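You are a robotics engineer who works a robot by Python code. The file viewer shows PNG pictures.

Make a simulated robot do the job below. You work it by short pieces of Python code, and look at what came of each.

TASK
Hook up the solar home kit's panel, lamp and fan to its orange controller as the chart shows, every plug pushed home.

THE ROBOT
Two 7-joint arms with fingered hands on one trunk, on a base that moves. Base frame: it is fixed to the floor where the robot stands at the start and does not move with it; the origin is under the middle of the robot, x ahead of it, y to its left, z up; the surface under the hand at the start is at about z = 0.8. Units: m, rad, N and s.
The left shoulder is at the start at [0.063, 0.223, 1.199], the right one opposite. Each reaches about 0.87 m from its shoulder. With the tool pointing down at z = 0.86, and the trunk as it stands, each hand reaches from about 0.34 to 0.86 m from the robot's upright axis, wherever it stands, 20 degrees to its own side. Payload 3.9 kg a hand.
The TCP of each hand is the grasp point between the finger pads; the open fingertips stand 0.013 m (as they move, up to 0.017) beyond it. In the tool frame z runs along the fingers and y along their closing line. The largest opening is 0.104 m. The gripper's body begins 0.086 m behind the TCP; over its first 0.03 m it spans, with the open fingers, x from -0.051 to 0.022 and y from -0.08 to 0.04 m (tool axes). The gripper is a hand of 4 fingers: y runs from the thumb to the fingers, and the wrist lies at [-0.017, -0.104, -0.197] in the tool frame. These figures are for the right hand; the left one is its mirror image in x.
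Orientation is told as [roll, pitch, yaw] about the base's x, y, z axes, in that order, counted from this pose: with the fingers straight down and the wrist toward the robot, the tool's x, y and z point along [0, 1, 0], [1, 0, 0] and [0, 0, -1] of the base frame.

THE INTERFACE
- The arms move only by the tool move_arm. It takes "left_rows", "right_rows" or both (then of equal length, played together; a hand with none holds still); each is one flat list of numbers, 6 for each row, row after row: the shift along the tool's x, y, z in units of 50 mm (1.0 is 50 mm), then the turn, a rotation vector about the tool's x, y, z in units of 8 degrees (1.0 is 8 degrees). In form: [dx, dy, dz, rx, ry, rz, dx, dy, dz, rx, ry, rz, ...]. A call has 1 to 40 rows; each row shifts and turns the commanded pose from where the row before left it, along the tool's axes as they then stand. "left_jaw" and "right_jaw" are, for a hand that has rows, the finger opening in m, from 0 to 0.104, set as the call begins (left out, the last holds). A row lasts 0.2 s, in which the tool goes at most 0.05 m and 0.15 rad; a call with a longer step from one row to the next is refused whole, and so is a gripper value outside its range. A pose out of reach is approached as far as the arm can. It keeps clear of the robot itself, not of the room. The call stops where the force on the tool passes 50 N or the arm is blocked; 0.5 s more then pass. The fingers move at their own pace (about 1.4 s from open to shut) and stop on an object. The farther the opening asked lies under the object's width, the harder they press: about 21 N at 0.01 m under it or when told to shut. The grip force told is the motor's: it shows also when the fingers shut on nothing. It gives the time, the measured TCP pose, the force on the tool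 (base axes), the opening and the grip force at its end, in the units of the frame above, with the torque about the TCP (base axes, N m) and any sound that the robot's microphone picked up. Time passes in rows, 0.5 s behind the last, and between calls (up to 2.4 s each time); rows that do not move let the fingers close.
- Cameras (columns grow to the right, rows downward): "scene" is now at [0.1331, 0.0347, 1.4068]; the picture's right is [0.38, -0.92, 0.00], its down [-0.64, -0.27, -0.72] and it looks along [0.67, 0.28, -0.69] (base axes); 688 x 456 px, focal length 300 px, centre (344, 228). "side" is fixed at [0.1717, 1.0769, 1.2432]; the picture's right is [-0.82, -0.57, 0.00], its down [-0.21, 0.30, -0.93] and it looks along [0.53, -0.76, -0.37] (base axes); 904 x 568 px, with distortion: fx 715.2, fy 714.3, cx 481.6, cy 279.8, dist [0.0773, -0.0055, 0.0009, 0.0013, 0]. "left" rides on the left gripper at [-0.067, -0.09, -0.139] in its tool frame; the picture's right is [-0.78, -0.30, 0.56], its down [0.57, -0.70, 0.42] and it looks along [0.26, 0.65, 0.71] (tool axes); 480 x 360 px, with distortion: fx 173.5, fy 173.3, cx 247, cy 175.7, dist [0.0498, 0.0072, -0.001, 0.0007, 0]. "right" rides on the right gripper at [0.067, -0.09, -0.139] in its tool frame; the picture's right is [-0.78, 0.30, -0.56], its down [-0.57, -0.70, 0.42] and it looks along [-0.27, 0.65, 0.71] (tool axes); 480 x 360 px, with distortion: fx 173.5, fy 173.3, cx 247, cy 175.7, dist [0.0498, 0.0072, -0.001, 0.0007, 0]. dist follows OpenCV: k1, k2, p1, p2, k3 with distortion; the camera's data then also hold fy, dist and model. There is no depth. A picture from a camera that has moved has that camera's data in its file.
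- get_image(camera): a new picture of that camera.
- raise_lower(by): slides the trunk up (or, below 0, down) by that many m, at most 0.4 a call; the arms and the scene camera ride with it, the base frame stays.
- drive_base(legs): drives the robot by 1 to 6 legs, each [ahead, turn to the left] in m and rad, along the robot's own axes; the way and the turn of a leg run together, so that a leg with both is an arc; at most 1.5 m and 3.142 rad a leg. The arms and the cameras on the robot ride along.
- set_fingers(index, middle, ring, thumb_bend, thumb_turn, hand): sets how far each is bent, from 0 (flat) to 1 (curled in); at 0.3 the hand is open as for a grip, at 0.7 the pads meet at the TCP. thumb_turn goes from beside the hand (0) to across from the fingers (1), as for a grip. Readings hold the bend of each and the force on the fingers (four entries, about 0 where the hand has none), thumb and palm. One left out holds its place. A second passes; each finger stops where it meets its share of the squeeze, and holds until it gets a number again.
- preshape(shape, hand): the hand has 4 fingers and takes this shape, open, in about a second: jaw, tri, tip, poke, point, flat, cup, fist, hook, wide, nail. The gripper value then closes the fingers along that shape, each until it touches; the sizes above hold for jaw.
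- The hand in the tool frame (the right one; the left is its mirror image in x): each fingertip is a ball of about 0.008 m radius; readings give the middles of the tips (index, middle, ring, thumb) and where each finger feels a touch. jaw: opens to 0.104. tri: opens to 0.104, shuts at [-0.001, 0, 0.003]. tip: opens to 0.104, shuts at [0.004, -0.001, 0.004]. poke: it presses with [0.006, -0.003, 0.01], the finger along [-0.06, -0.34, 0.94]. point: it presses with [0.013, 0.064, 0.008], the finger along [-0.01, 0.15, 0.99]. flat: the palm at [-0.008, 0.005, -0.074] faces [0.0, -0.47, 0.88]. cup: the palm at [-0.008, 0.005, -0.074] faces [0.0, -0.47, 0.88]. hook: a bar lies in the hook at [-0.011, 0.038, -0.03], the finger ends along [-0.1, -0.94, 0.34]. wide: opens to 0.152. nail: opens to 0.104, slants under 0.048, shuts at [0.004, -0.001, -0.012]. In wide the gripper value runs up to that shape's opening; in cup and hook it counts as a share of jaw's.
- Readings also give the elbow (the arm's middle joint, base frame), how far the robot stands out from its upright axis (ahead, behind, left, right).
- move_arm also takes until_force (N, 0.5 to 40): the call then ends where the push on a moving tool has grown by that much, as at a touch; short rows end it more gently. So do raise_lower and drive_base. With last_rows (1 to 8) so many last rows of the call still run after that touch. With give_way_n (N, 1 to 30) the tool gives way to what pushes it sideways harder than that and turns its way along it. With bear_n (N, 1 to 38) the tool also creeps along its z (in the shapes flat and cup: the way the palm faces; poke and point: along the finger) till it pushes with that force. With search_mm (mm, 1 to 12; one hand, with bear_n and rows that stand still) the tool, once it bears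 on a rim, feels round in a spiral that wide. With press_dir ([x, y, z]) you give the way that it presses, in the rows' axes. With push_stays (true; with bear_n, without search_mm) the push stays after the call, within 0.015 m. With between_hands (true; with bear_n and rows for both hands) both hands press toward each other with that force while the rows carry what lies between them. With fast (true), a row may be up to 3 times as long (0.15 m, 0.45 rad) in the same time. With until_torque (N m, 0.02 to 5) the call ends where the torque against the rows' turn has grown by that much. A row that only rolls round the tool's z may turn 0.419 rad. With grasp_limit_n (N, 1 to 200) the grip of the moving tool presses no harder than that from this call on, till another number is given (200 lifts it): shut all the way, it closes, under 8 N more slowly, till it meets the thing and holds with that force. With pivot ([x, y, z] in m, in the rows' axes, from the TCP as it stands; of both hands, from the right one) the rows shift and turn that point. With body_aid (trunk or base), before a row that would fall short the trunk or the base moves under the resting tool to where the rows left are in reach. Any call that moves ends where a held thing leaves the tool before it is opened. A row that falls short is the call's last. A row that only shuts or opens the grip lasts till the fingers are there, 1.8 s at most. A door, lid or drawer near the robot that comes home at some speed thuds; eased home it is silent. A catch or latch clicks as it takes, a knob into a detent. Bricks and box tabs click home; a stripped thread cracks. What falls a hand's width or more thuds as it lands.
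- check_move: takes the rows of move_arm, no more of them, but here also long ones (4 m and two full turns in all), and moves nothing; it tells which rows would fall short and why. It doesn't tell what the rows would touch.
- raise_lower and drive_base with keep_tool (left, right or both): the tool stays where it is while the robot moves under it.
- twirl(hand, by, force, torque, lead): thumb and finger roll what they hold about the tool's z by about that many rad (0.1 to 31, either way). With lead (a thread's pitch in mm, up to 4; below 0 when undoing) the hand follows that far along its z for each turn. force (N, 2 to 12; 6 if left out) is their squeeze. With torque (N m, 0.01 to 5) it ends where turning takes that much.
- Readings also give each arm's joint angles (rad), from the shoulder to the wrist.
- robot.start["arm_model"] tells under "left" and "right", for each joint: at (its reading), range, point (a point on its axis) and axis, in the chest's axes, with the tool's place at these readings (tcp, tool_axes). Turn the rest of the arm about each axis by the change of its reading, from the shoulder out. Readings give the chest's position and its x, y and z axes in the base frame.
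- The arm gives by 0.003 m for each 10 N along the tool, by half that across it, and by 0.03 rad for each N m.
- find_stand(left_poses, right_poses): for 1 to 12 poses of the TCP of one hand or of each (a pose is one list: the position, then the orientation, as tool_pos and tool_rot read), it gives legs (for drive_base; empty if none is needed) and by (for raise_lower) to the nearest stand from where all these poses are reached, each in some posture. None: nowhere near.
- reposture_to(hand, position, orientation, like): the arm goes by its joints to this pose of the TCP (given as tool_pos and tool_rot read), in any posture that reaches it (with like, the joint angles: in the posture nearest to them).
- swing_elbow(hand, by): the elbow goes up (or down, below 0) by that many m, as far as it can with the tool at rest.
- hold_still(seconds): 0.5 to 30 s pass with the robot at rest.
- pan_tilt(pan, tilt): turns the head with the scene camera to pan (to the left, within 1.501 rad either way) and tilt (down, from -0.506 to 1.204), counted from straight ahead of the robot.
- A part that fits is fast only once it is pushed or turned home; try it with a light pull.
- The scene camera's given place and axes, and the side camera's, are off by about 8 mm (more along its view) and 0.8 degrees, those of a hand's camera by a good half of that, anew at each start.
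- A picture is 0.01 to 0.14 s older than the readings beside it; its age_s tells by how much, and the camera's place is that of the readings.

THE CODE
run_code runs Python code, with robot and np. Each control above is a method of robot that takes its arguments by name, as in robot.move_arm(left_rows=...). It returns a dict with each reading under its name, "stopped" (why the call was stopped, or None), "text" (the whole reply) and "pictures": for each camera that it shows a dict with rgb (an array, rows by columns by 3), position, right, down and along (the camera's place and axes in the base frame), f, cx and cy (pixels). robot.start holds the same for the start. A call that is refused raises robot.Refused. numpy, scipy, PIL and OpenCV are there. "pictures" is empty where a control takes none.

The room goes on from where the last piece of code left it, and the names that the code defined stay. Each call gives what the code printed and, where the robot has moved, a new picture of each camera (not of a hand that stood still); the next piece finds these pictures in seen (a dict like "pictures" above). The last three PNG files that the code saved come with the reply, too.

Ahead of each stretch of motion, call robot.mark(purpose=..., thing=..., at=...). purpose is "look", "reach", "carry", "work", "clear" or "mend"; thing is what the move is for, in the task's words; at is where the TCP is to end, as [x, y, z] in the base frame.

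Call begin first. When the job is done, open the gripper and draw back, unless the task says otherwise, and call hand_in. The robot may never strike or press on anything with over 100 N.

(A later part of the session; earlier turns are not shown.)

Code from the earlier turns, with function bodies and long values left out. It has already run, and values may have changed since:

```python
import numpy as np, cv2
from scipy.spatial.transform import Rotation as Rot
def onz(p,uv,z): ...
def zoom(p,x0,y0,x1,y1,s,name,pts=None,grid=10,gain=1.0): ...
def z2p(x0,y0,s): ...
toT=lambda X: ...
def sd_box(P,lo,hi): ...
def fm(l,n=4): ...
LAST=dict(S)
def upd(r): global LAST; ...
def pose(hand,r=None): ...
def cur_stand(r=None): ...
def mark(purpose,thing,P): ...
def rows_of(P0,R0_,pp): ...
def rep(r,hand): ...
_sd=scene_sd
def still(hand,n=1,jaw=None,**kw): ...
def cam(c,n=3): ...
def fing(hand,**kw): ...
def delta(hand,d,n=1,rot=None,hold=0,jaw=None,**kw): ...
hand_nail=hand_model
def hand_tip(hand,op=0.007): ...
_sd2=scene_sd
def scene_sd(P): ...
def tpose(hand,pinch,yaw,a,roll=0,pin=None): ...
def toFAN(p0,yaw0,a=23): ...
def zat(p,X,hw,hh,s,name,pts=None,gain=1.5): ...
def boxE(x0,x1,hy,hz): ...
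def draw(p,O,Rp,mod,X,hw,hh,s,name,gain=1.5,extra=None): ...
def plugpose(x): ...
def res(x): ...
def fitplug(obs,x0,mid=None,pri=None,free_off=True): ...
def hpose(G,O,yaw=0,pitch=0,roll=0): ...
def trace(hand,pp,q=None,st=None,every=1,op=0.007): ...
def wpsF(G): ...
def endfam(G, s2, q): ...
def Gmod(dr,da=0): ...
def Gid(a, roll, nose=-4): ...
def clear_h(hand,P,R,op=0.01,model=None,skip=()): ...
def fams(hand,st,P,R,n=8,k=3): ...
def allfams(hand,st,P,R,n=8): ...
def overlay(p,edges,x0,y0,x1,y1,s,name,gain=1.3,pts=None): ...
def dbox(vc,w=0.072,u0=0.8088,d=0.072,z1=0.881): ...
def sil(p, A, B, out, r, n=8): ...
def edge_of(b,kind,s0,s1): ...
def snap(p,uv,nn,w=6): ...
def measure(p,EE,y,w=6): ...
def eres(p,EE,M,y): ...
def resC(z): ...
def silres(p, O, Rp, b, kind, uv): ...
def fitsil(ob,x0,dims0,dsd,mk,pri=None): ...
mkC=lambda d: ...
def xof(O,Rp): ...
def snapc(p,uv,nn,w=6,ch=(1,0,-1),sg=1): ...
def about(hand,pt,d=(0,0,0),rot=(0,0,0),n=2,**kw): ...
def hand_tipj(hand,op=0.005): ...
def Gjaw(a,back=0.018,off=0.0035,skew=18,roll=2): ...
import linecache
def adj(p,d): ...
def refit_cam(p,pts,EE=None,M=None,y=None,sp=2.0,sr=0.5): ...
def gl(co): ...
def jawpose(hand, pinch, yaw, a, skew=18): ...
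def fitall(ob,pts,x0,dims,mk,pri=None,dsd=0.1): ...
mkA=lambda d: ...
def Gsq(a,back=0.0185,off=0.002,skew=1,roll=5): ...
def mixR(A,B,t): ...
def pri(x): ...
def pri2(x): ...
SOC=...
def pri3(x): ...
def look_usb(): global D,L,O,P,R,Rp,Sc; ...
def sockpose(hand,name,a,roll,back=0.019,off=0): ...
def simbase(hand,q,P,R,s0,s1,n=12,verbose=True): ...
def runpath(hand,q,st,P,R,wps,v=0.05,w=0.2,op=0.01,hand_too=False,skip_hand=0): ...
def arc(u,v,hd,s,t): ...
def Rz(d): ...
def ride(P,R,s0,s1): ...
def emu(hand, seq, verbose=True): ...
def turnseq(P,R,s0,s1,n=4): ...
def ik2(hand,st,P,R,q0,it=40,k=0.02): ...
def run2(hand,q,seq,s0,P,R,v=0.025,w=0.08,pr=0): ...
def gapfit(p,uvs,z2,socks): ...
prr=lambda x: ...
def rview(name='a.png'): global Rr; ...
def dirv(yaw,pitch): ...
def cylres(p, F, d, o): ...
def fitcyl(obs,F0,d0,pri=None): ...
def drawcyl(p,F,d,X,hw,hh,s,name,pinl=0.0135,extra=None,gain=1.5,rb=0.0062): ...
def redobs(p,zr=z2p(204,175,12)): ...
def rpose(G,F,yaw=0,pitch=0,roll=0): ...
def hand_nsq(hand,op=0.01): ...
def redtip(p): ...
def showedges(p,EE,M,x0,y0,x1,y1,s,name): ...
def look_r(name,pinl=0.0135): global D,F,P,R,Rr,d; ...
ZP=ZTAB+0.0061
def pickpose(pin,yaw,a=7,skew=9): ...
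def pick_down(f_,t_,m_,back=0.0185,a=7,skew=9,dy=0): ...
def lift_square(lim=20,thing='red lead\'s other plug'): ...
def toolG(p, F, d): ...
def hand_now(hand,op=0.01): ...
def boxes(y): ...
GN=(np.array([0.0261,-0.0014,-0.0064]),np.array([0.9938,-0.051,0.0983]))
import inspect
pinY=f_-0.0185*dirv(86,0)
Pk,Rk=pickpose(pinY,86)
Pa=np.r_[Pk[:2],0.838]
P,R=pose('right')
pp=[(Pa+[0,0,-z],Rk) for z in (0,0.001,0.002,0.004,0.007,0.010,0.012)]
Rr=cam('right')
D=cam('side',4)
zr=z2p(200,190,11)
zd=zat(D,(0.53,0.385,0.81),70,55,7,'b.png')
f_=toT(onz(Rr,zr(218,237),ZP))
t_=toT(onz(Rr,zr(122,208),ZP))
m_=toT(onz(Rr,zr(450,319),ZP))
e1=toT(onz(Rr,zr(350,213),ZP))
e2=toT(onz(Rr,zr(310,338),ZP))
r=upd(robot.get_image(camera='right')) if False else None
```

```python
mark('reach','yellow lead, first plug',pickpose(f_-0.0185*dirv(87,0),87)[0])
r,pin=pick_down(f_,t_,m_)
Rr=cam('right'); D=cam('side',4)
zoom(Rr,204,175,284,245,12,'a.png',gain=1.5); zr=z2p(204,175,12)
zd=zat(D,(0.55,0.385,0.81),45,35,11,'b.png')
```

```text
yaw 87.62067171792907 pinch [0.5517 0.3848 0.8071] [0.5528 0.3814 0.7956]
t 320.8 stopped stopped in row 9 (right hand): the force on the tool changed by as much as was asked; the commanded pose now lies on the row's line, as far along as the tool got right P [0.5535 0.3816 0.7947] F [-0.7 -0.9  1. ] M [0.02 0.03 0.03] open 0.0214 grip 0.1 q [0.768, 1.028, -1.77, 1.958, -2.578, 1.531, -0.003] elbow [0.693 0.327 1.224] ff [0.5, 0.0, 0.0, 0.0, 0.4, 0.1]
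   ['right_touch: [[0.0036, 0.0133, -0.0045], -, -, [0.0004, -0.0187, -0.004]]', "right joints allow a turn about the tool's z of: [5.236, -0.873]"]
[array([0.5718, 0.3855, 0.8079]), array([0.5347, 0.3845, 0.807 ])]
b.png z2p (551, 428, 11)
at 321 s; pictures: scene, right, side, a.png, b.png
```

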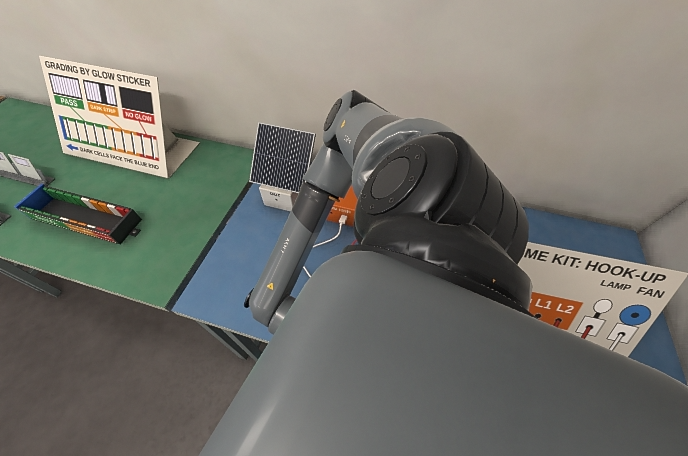

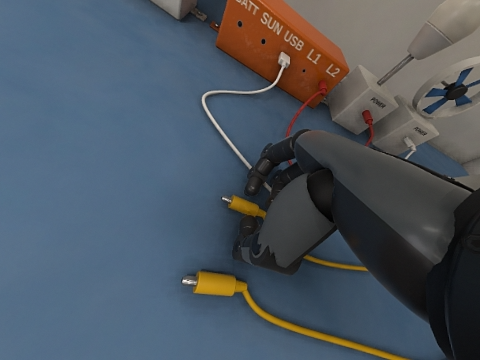

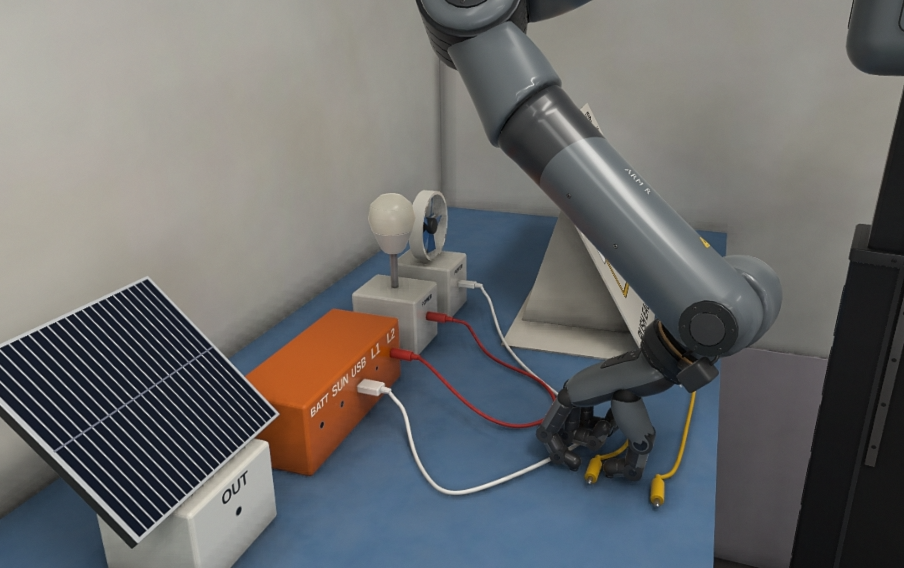

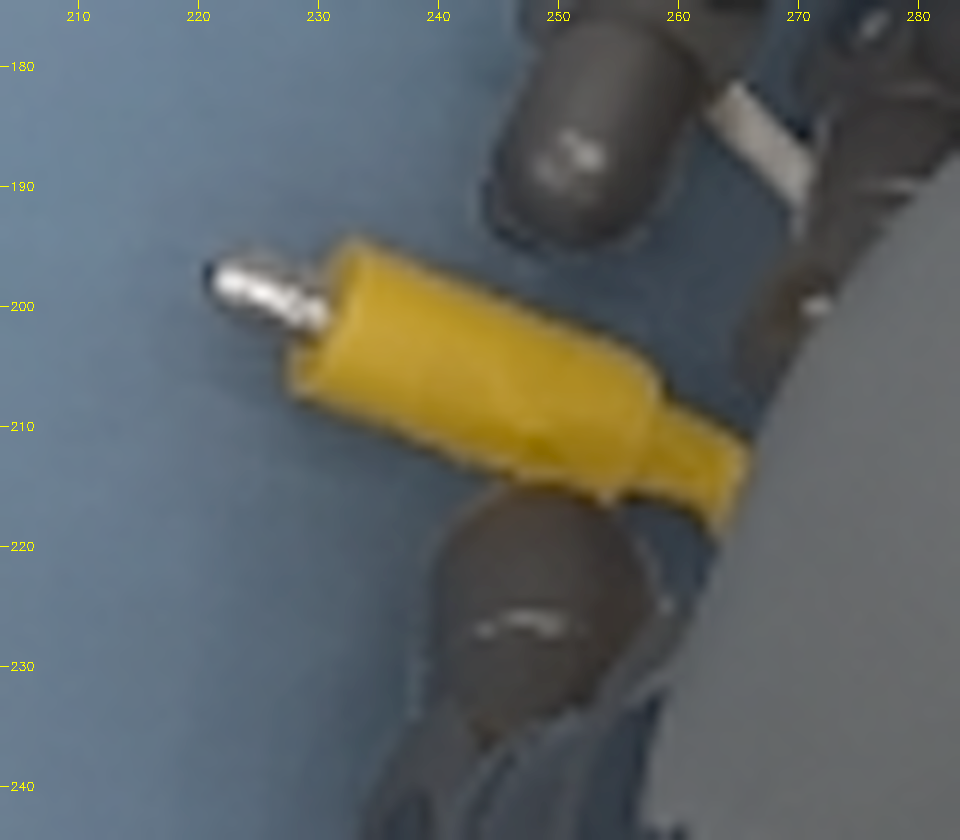

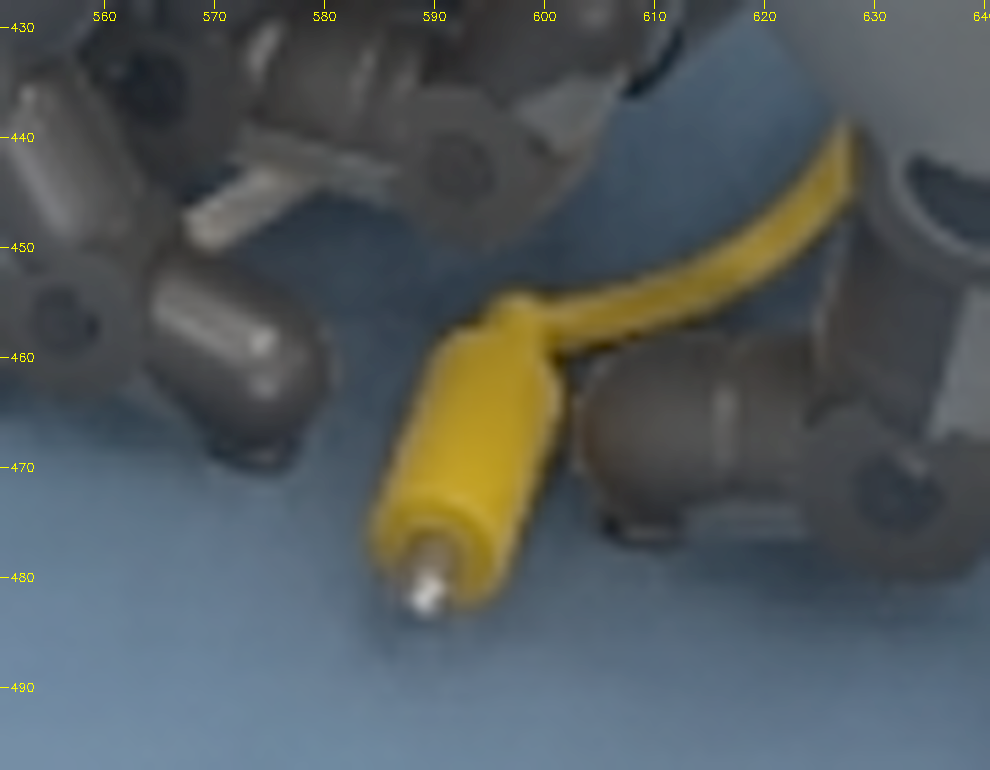

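```python
P,R=pose('right'); mark('reach','yellow lead, first plug',P)
r=still('right',3,jaw=0.0,grasp_limit_n=6,bear_n=3,press_dir=[float(x) for x in R.T@np.array([0,0,-1.])]); print(r['right_fingertips'],r['right_bend'])
rview('a.png')
```

```text
t 322.2 stopped None right P [0.5534 0.3804 0.795 ] F [0.  0.7 2.2] M [ 0.01  0.01 -0.03] open 0.0082 grip 6.0 q [0.766, 1.026, -1.77, 1.955, -2.578, 1.531, -0.003] elbow [0.693 0.327 1.224] ff [4.9, 0.1, 0.0, 0.0, 6.0, 0.0]
   ['left_mean force: [0.12, 0.04, -0.02]', 'right_mean force: [0.0, 0.07, 2.2]', 'right_touch: [[0.0056, 0.0036, -0.0111], -, -, [0.002, -0.0094, -0.0105]]', "right joints allow a turn about the tool's z of: [5.236, -0.873]"]
[[0.0073, 0.0088, -0.0128], [-0.0112, -0.0034, -0.051], [-0.0306, -0.0074, -0.0602], [-0.0002, -0.0144, -0.0141]] [0.75, 0.96, 0.99, 0.5, 1.0]
at 322 s; pictures: scene, right, side, a.png
```

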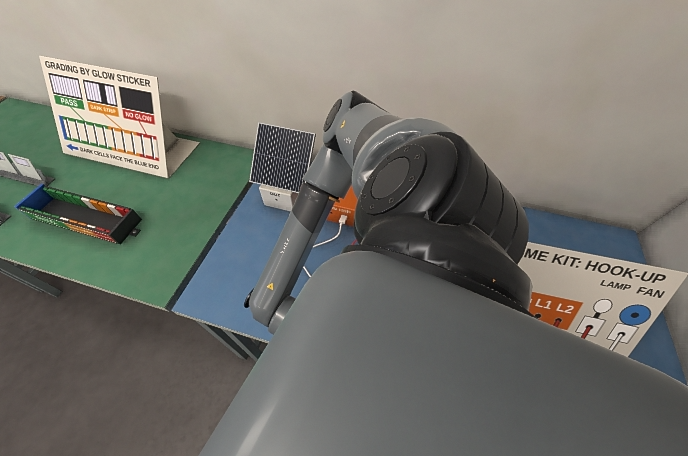

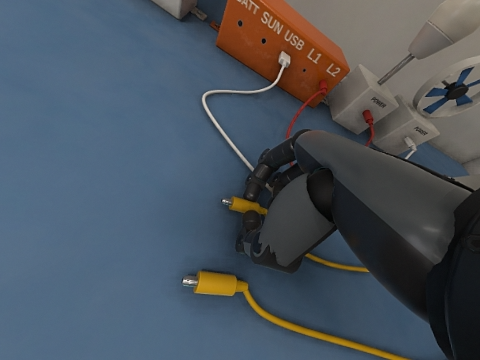

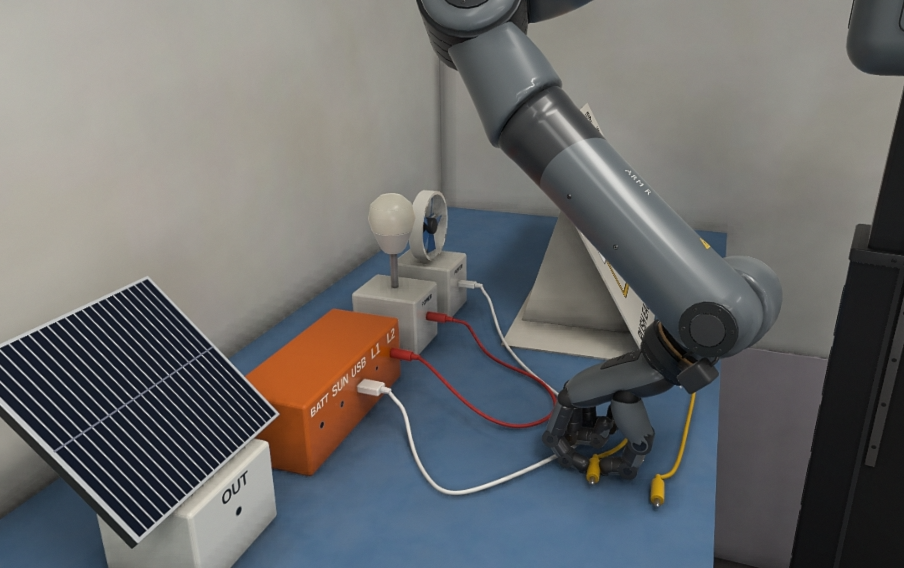

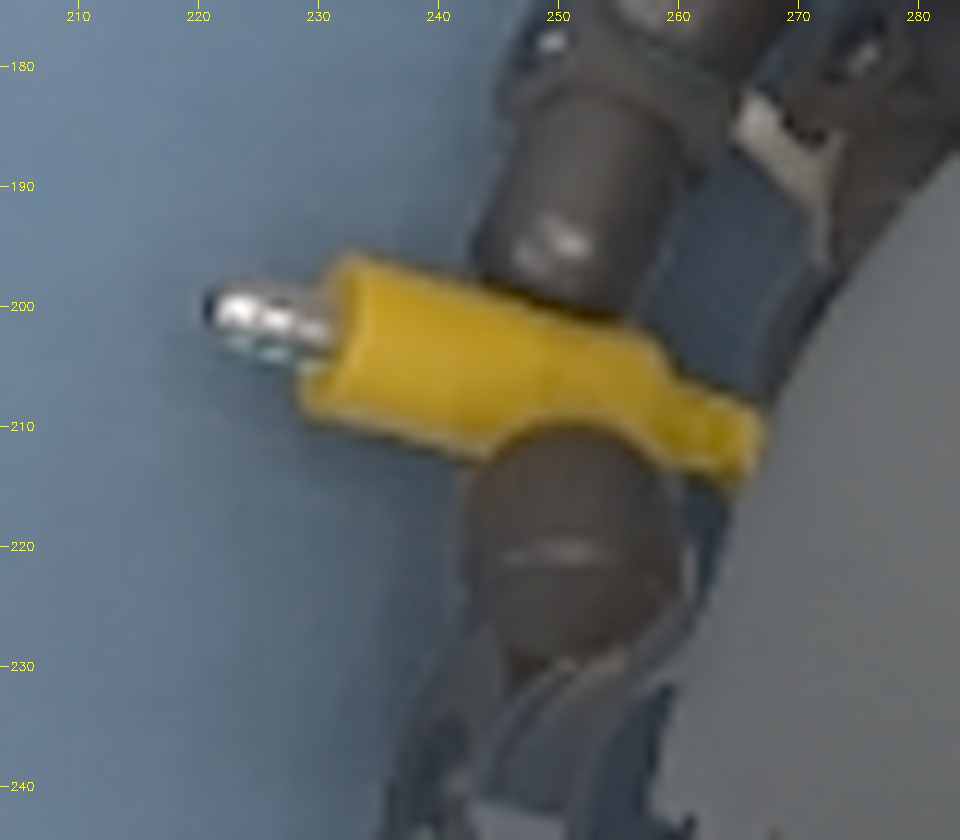

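```python
def lift_square(lim=20,thing='yellow lead, first plug',tt=0.963):
    P,R=pose('right'); mark('carry',thing,P+[0,0,0.02])
    pp=[(P+[0,0,z],R) for z in(0,0,0.0005,0.003,0.008,0.014,0.02)]
    r=upd(robot.move_arm(right_rows=rows_of(P,R,pp),grasp_limit_n=lim)); rep(r,'right'); print(r['right_fingertips'])
    if r['right_finger forces'][0]>5:
        r=fing('right',thumb_turn=tt); rep(r,'right')
    return r
r=lift_square()
zr=rview('a.png'); D=cam('side',4); P,R=pose('right')
zd=zat(D,P+R@GN[0],32,24,15,'b.png')
```

```text
t 324.1 stopped None right P [0.5532 0.381  0.8146] F [-0.5 -1.2 -0.7] M [-0.03  0.02  0.  ] open 0.0052 grip 19.7 q [0.792, 1.068, -1.765, 2.023, -2.56, 1.559, -0.003] elbow [0.699 0.326 1.238] ff [16.4, 0.1, 0.0, 0.1, 16.2, 0.0]
   ['right_touch: [[0.0056, 0.0032, -0.0123], -, -, [0.0009, -0.0069, -0.0133]]', "right joints allow a turn about the tool's z of: [5.236, -0.873]"]
[[0.008, 0.0082, -0.0112], [-0.0116, -0.0018, -0.0573], [-0.03, -0.0038, -0.064], [-0.0016, -0.0121, -0.0143]]
tips [0.0077, 0.0076, -0.0121] [0.0136, -0.0145, -0.0137] bend [0.75, 1.0, 1.0, 0.5, 0.91] open 0.0073 ff [15.5, 0.1, 0.1, 0.1, 15.8, 0.1] touch [[0.0104, 0.0037, -0.0098], None, None, [0.0108, -0.0091, -0.0116]] grip 15.9 None
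t 325.1 stopped None right P [0.5532 0.3811 0.8145] F [ 0.8 -1.1  0.3] M [-0.02 -0.01 -0.02] open 0.0073 grip 15.9 q [0.792, 1.068, -1.765, 2.023, -2.56, 1.559, -0.005] elbow [0.699 0.326 1.238] ff [15.5, 0.1, 0.1, 0.1, 15.8, 0.1]
   ['left_mean force: [-0.13, 0.03, -0.27]', 'right_mean force: [0.09, 0.02, -0.24]', 'right_touch: [[0.0104, 0.0037, -0.0098], -, -, [0.0108, -0.0091, -0.0116]]']
b.png z2p (554, 438, 15)
at 325 s; pictures: scene, right, side, a.png, b.png
```

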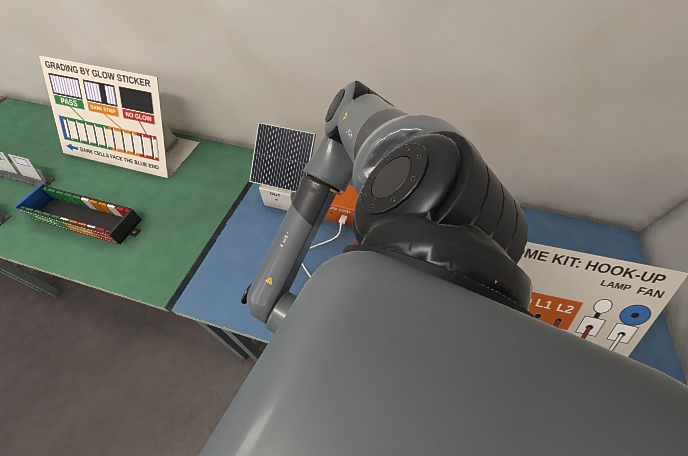

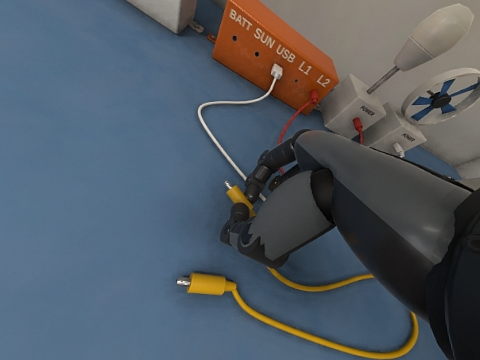

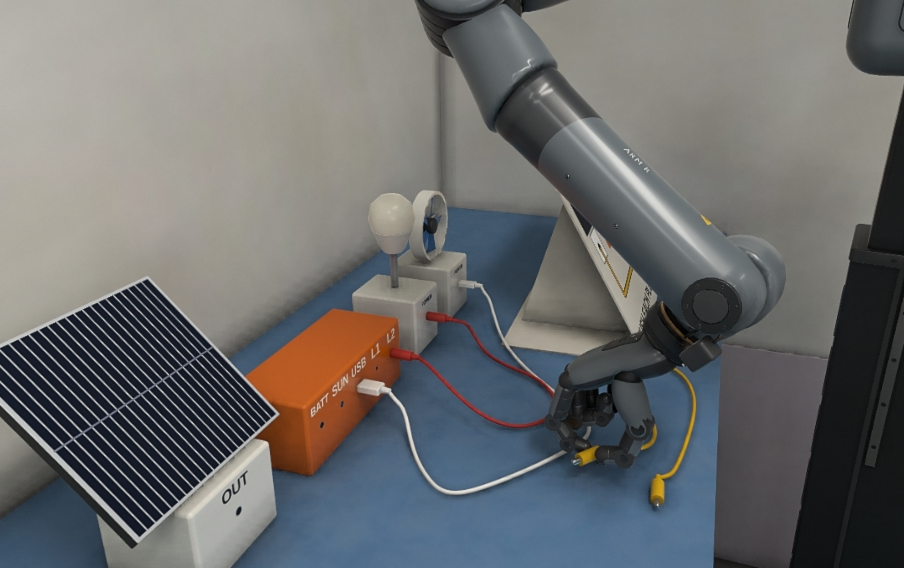

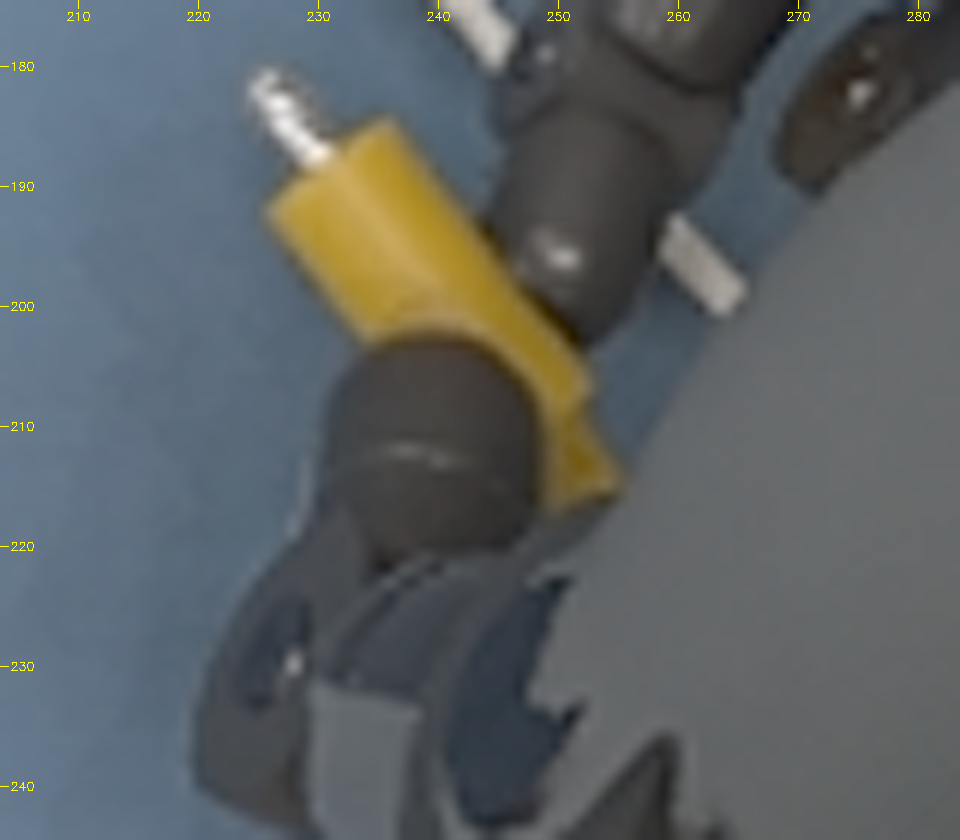

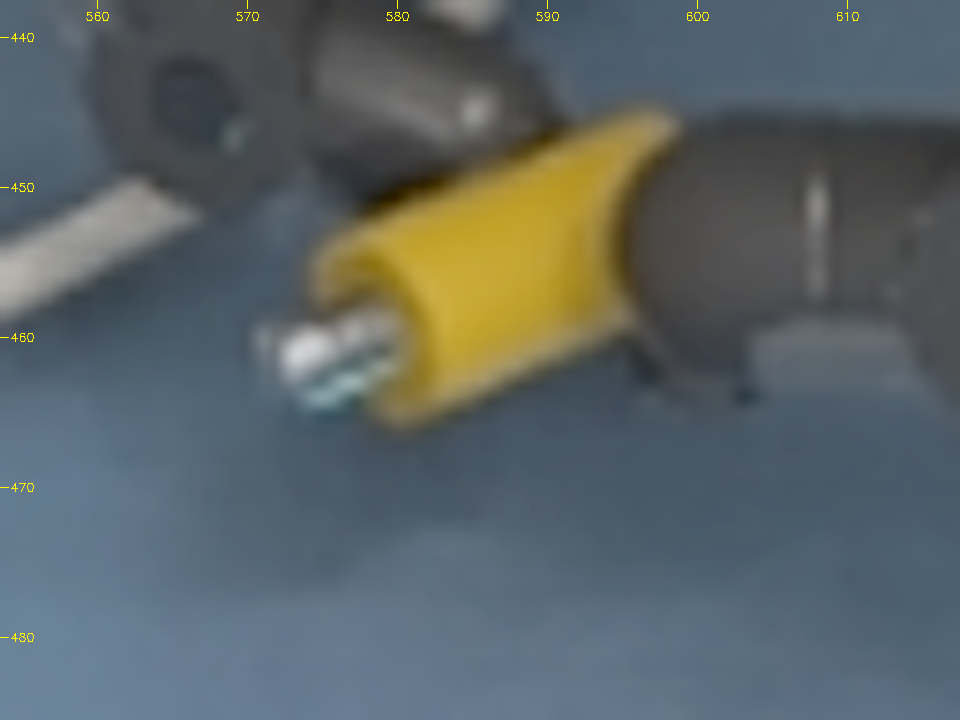

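```python
ks=list(linecache.cache.keys())
print(len(ks),ks[:3],ks[-5:], pick_down.__code__.co_filename)
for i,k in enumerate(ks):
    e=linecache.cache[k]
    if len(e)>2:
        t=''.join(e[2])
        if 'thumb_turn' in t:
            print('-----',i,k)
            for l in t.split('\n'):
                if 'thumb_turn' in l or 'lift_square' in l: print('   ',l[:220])
```

```text
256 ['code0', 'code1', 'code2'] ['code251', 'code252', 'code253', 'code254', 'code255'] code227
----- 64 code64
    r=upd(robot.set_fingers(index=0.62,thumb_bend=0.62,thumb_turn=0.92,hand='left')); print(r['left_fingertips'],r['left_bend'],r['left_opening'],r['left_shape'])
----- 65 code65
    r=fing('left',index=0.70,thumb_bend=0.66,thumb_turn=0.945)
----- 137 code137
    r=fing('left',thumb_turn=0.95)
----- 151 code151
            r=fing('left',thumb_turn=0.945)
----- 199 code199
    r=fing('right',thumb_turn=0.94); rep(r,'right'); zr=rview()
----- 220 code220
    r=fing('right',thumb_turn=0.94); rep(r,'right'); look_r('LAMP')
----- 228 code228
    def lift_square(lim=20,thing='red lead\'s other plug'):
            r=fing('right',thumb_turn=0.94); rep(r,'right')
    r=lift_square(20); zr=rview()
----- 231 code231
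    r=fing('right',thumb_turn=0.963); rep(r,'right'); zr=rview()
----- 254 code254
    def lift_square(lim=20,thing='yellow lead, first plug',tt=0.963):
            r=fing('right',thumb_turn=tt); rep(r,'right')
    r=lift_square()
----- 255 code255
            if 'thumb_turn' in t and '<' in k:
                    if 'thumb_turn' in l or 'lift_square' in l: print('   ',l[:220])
at 325 s; pictures: none, as the robot has not moved
```

```python
r=fing('right',thumb_turn=0.968); rep(r,'right')
zr=rview('a.png'); D=cam('side',4); P,R=pose('right')
zd=zat(D,P+R@GN[0],32,24,15,'b.png')
```

```text
tips [0.0077, 0.0076, -0.0121] [0.007, -0.0134, -0.0138] bend [0.75, 1.0, 1.0, 0.5, 0.98] open 0.006 ff [17.6, 0.0, 0.0, 0.0, 18.3, 0.0] touch [[0.0081, 0.0023, -0.0101], None, None, [0.0064, -0.0074, -0.0113]] grip 18.2 None
t 326.0 stopped None right P [0.5531 0.3812 0.8145] F [ 0.1 -0.3  0.8] M [ 0.03 -0.02  0.02] open 0.006 grip 18.2 q [0.792, 1.068, -1.765, 2.023, -2.56, 1.559, -0.003] elbow [0.699 0.326 1.238] ff [17.6, 0.0, 0.0, 0.0, 18.3, 0.0]
   ['left_mean force: [0.0, -0.01, 0.3]', 'right_mean force: [-0.32, -0.17, -0.28]', 'right_touch: [[0.0081, 0.0023, -0.0101], -, -, [0.0064, -0.0074, -0.0113]]']
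b.png z2p (554, 438, 15)
at 326 s; pictures: scene, side, a.png, b.png
```

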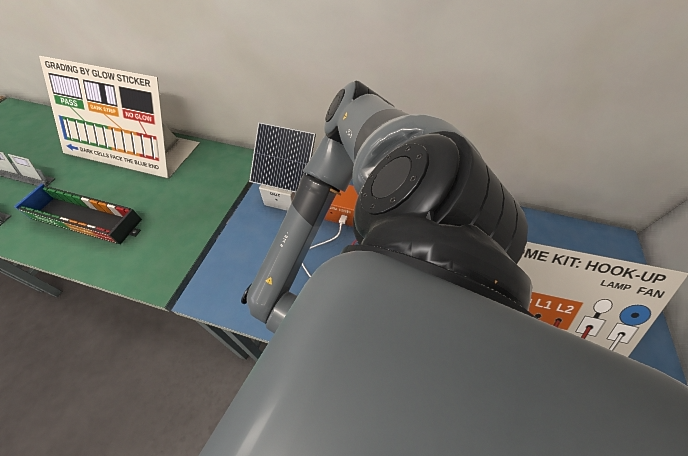

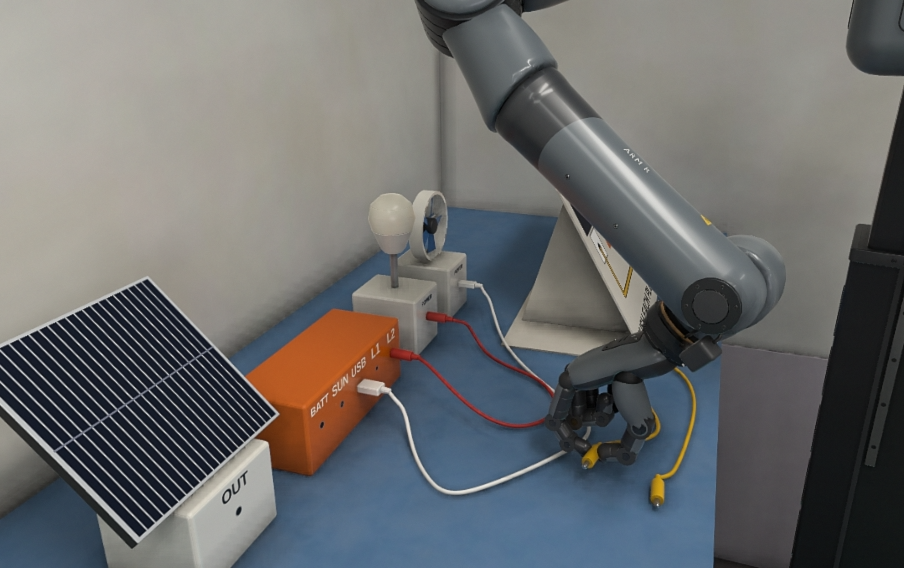

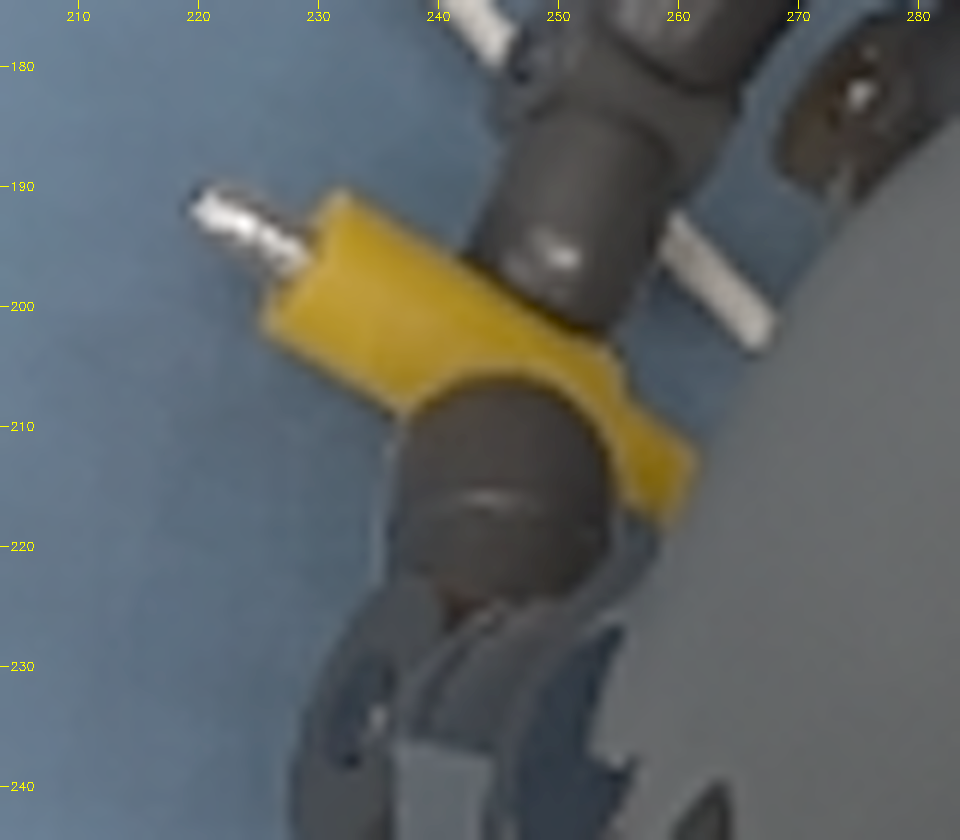

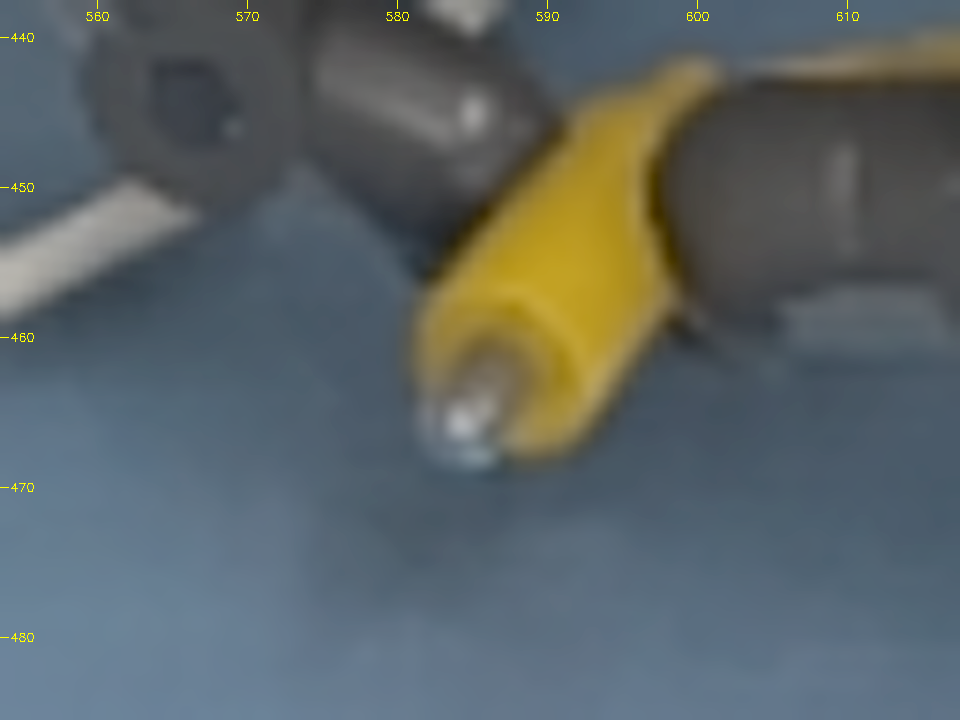

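```python
RB=0.0065; PL_=0.0095
def pinch_pri(P,R,w=1000/0.7):
    t=LAST['right_touch']; c=P+R@((np.array(t[0])+np.array(t[3]))/2)
    return lambda F,d:w*np.cross(c-F,d)
obs=[(Rr,('sil',zr(*uv),RB),1) for uv in((350,191),(470,257),(610,338),(265,328),(392,410))]+[(Rr,('pt',zr(193,200),PL_),1),(Rr,('pt',zr(303,258),0),1),(Rr,('pt',zr(680,492),-0.036),0.5)]
obs+=[(D,('sil',zd(*uv),RB),0.7) for uv in((428,292),(510,192),(592,428),(660,315))]+[(D,('pt',zd(462,430),PL_),0.7),(D,('pt',zd(495,378),0),0.7)]
F,d=fitcyl(obs,P+R@GN[0],R@GN[1],pinch_pri(P,R))
GR=toolG(Rr,F,d); print(GR)
drawcyl(Rr,F,d,F-0.012*d,40,35,12,'a.png',pinl=PL_,rb=RB); drawcyl(D,F,d,F-0.005*d,32,24,15,'b.png',pinl=PL_,rb=RB)
```

```text
fit [555.7 406.3 825.8  78.7   0.1] sd [0.2 0.2 0.3 0.6 0.9] 
res [-0.4 -0.   0.1 -0.7 -0.  -0.1 -0.4 -0.1  0.   0.6 -0.3 -0.1 -0.4 -0.  -0.4 -0.4  0.4  0.6 -0.9 -0.3  0.1  0.1]
(array([ 0.0263, -0.0026, -0.0085]), array([ 0.9936, -0.0014,  0.1133]))
a.png z2p (199, 167, 12)
b.png z2p (557, 434, 15)
at 326 s; pictures: a.png, b.png
```

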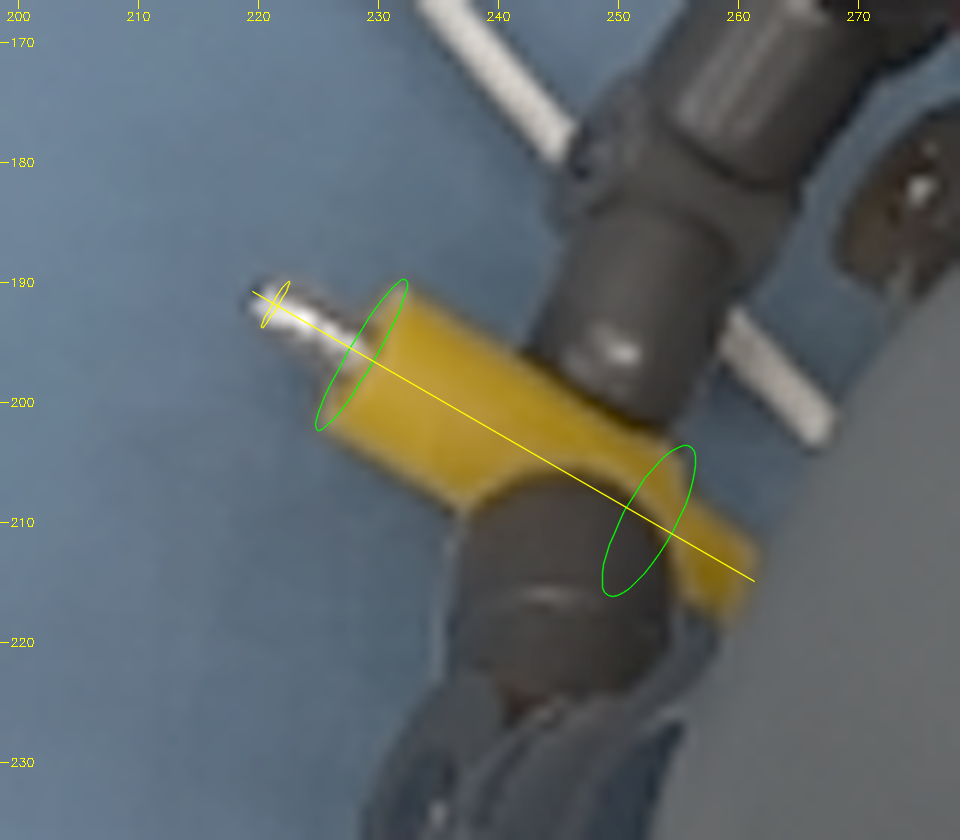

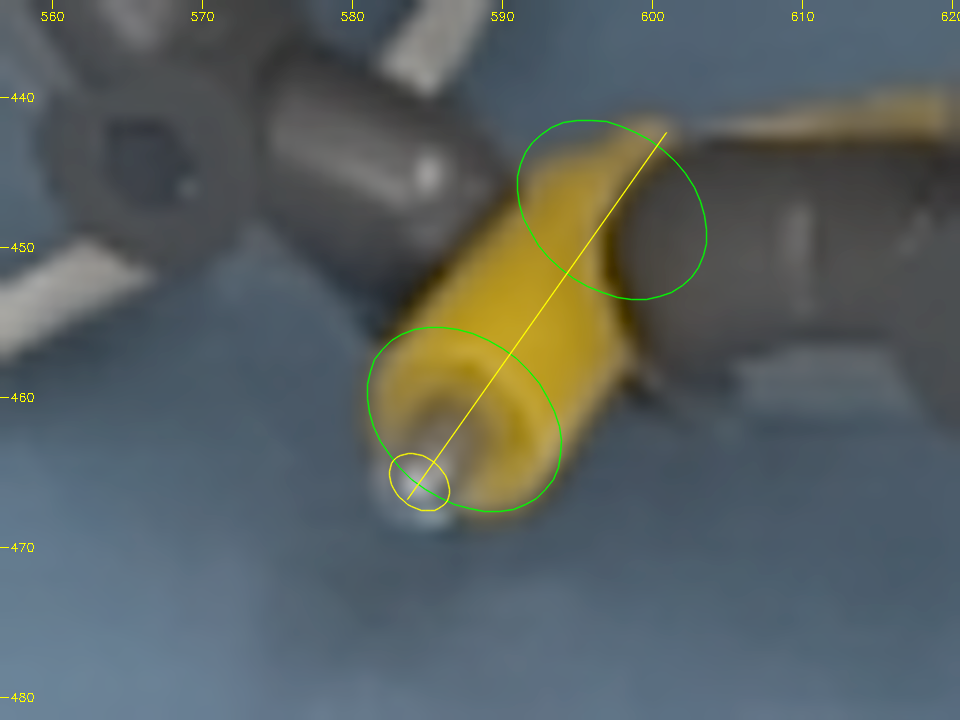

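```python
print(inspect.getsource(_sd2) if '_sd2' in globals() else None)
for ro in (0,-8,-12,-15,-18,-22):
    P1,R1=rpose(GR,SOC['SUN'],0,0,ro)
    print(ro,np.round(P1,4),fm(clear_h('right',P1,R1,0.006,hand_now),5),'| open',fm(clear_h('right',P1,R1,0.018,hand_nail),3))
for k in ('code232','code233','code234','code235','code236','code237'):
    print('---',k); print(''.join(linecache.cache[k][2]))
```

```text
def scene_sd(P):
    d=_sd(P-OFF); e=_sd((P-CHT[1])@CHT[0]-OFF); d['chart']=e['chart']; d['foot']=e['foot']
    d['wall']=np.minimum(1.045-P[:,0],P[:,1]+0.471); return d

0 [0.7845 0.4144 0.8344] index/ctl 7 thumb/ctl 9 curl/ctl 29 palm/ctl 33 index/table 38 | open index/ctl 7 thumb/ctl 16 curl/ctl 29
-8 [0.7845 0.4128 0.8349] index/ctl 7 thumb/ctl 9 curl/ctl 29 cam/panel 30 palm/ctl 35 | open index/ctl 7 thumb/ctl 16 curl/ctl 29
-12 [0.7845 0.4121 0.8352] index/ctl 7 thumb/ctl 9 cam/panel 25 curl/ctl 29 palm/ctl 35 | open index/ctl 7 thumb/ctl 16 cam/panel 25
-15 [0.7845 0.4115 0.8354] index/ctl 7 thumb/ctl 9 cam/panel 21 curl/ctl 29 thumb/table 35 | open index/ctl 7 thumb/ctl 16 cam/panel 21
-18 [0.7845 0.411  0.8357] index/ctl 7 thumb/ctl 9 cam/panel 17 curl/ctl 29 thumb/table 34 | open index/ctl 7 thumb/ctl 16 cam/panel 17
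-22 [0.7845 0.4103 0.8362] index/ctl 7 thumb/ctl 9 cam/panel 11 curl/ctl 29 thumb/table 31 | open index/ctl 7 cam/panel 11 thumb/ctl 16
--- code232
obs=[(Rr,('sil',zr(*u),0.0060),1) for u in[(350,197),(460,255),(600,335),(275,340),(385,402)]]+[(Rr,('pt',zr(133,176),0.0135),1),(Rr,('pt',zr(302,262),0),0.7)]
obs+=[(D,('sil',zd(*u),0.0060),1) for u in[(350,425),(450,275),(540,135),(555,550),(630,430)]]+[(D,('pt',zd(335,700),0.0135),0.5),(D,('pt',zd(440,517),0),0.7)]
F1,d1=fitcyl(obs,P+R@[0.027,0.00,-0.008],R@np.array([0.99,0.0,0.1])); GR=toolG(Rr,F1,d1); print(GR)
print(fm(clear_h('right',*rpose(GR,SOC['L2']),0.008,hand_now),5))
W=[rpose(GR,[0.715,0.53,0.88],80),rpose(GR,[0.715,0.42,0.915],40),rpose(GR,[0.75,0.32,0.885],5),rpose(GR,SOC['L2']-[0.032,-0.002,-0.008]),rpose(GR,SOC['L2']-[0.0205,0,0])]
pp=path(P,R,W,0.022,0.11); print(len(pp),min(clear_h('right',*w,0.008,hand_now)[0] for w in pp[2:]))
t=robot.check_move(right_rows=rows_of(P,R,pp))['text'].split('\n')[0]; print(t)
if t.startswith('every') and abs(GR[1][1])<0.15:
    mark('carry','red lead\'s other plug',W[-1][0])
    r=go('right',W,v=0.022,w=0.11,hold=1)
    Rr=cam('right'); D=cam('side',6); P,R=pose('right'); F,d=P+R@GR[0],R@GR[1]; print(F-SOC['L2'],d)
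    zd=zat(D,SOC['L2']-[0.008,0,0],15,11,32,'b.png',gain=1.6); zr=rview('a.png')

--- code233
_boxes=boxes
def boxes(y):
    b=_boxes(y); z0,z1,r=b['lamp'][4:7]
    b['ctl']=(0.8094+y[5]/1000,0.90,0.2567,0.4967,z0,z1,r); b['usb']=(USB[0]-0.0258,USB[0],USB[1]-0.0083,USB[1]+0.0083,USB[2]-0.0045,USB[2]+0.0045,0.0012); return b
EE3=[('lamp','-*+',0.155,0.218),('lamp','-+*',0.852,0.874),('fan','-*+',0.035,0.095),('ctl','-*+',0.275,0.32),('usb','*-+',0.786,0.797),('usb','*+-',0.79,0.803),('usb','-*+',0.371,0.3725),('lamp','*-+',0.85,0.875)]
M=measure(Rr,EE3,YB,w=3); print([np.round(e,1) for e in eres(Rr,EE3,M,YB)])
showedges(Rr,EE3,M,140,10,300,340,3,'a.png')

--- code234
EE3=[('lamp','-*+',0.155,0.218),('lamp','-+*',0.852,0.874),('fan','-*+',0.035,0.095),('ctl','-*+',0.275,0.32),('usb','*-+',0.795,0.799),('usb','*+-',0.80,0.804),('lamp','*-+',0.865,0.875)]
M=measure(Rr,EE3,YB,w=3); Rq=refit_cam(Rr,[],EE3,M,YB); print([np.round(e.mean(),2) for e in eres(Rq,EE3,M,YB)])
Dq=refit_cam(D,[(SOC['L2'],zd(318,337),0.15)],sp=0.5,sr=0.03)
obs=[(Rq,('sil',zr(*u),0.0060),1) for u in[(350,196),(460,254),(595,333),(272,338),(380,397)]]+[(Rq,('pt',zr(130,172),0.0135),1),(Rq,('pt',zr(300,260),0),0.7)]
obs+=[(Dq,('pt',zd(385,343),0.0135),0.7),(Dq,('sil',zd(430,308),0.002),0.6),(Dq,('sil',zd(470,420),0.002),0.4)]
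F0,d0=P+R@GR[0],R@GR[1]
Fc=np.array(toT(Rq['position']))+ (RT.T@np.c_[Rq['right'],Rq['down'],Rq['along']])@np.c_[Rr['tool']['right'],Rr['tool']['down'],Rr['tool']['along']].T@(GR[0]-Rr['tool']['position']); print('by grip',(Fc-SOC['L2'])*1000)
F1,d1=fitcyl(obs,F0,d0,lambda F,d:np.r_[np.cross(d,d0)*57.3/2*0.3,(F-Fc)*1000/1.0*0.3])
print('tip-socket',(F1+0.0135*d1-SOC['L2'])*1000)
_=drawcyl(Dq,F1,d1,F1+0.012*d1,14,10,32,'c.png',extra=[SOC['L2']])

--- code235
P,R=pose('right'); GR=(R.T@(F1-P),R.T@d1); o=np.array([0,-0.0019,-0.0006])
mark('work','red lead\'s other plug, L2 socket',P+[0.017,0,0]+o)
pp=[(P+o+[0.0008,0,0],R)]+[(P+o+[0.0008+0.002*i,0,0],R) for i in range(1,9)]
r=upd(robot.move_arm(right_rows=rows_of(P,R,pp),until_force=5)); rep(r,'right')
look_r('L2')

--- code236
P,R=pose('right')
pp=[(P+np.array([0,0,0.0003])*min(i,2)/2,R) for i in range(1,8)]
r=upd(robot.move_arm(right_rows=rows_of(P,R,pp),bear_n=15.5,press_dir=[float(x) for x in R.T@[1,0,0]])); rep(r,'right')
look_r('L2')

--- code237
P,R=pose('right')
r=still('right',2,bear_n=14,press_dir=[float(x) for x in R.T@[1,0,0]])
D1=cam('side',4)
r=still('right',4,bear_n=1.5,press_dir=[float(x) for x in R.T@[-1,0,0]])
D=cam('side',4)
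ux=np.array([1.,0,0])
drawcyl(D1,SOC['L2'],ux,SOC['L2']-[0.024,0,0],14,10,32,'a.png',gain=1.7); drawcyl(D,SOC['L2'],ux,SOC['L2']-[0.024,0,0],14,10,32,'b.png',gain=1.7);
at 326 s; pictures: none, as the robot has not moved
```

```python
def usb_clear(P,R,op,model):
    out=[]
    for k,M in model('right',op).items():
        X=M[:,:3]@R.T+P
        d=np.minimum(sd_box(X,[0.7834,0.3685,0.8413],[0.8092,0.3851,0.8503]),sd_box(X,[0.755,0.372,0.835],[0.7834,0.3815,0.8495]))-M[:,3]
        out.append((round(float(d.min())*1000,1),k))
    return sorted(out)[:2]
for ro in (0,-8,-12,-15,-18,-22):
    P1,R1=rpose(GR,SOC['SUN'],0,0,ro)
    print(ro,usb_clear(P1,R1,0.006,hand_now),usb_clear(P1,R1,0.018,hand_nail),usb_clear(P1,R1,0.022,hand_nail))
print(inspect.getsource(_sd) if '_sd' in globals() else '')
print(LAST['right_fingertips'])
```

```text
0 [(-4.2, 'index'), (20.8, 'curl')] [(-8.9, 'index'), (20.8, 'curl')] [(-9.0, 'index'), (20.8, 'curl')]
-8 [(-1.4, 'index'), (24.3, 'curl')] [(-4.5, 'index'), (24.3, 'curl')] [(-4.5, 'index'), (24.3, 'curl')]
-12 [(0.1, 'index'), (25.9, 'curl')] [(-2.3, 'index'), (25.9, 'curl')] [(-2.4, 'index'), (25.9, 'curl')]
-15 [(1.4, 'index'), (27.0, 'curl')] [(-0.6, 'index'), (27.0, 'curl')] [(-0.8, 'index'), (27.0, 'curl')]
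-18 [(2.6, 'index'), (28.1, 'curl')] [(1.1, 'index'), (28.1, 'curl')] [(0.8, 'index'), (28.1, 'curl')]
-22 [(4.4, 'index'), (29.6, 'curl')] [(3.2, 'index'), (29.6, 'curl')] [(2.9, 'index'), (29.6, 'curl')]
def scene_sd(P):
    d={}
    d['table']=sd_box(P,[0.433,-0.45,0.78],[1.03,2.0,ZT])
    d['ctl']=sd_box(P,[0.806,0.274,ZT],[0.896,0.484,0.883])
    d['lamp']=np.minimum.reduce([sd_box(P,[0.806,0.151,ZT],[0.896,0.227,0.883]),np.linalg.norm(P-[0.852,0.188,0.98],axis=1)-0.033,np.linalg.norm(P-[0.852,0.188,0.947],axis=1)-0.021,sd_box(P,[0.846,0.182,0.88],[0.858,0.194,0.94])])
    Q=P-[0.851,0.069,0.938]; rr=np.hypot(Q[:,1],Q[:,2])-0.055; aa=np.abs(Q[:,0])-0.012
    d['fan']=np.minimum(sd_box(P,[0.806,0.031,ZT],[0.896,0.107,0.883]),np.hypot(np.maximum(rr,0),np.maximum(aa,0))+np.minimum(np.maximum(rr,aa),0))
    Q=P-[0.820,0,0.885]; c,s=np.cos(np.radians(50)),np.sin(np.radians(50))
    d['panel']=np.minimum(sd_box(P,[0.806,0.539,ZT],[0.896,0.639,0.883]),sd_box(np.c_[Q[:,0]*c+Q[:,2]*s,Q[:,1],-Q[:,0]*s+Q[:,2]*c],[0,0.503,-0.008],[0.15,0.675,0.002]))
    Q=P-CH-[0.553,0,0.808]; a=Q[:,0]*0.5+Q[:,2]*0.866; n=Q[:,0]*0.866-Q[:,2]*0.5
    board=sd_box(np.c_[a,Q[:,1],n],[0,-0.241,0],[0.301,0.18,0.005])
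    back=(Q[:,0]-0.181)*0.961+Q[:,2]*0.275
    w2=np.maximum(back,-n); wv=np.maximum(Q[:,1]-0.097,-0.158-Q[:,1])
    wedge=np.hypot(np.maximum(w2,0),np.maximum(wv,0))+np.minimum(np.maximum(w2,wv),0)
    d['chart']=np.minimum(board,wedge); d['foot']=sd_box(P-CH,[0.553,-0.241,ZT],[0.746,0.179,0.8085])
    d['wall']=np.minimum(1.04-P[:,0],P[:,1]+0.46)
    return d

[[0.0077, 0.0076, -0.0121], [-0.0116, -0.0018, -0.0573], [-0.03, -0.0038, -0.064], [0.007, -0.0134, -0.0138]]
at 326 s; pictures: none, as the robot has not moved
```

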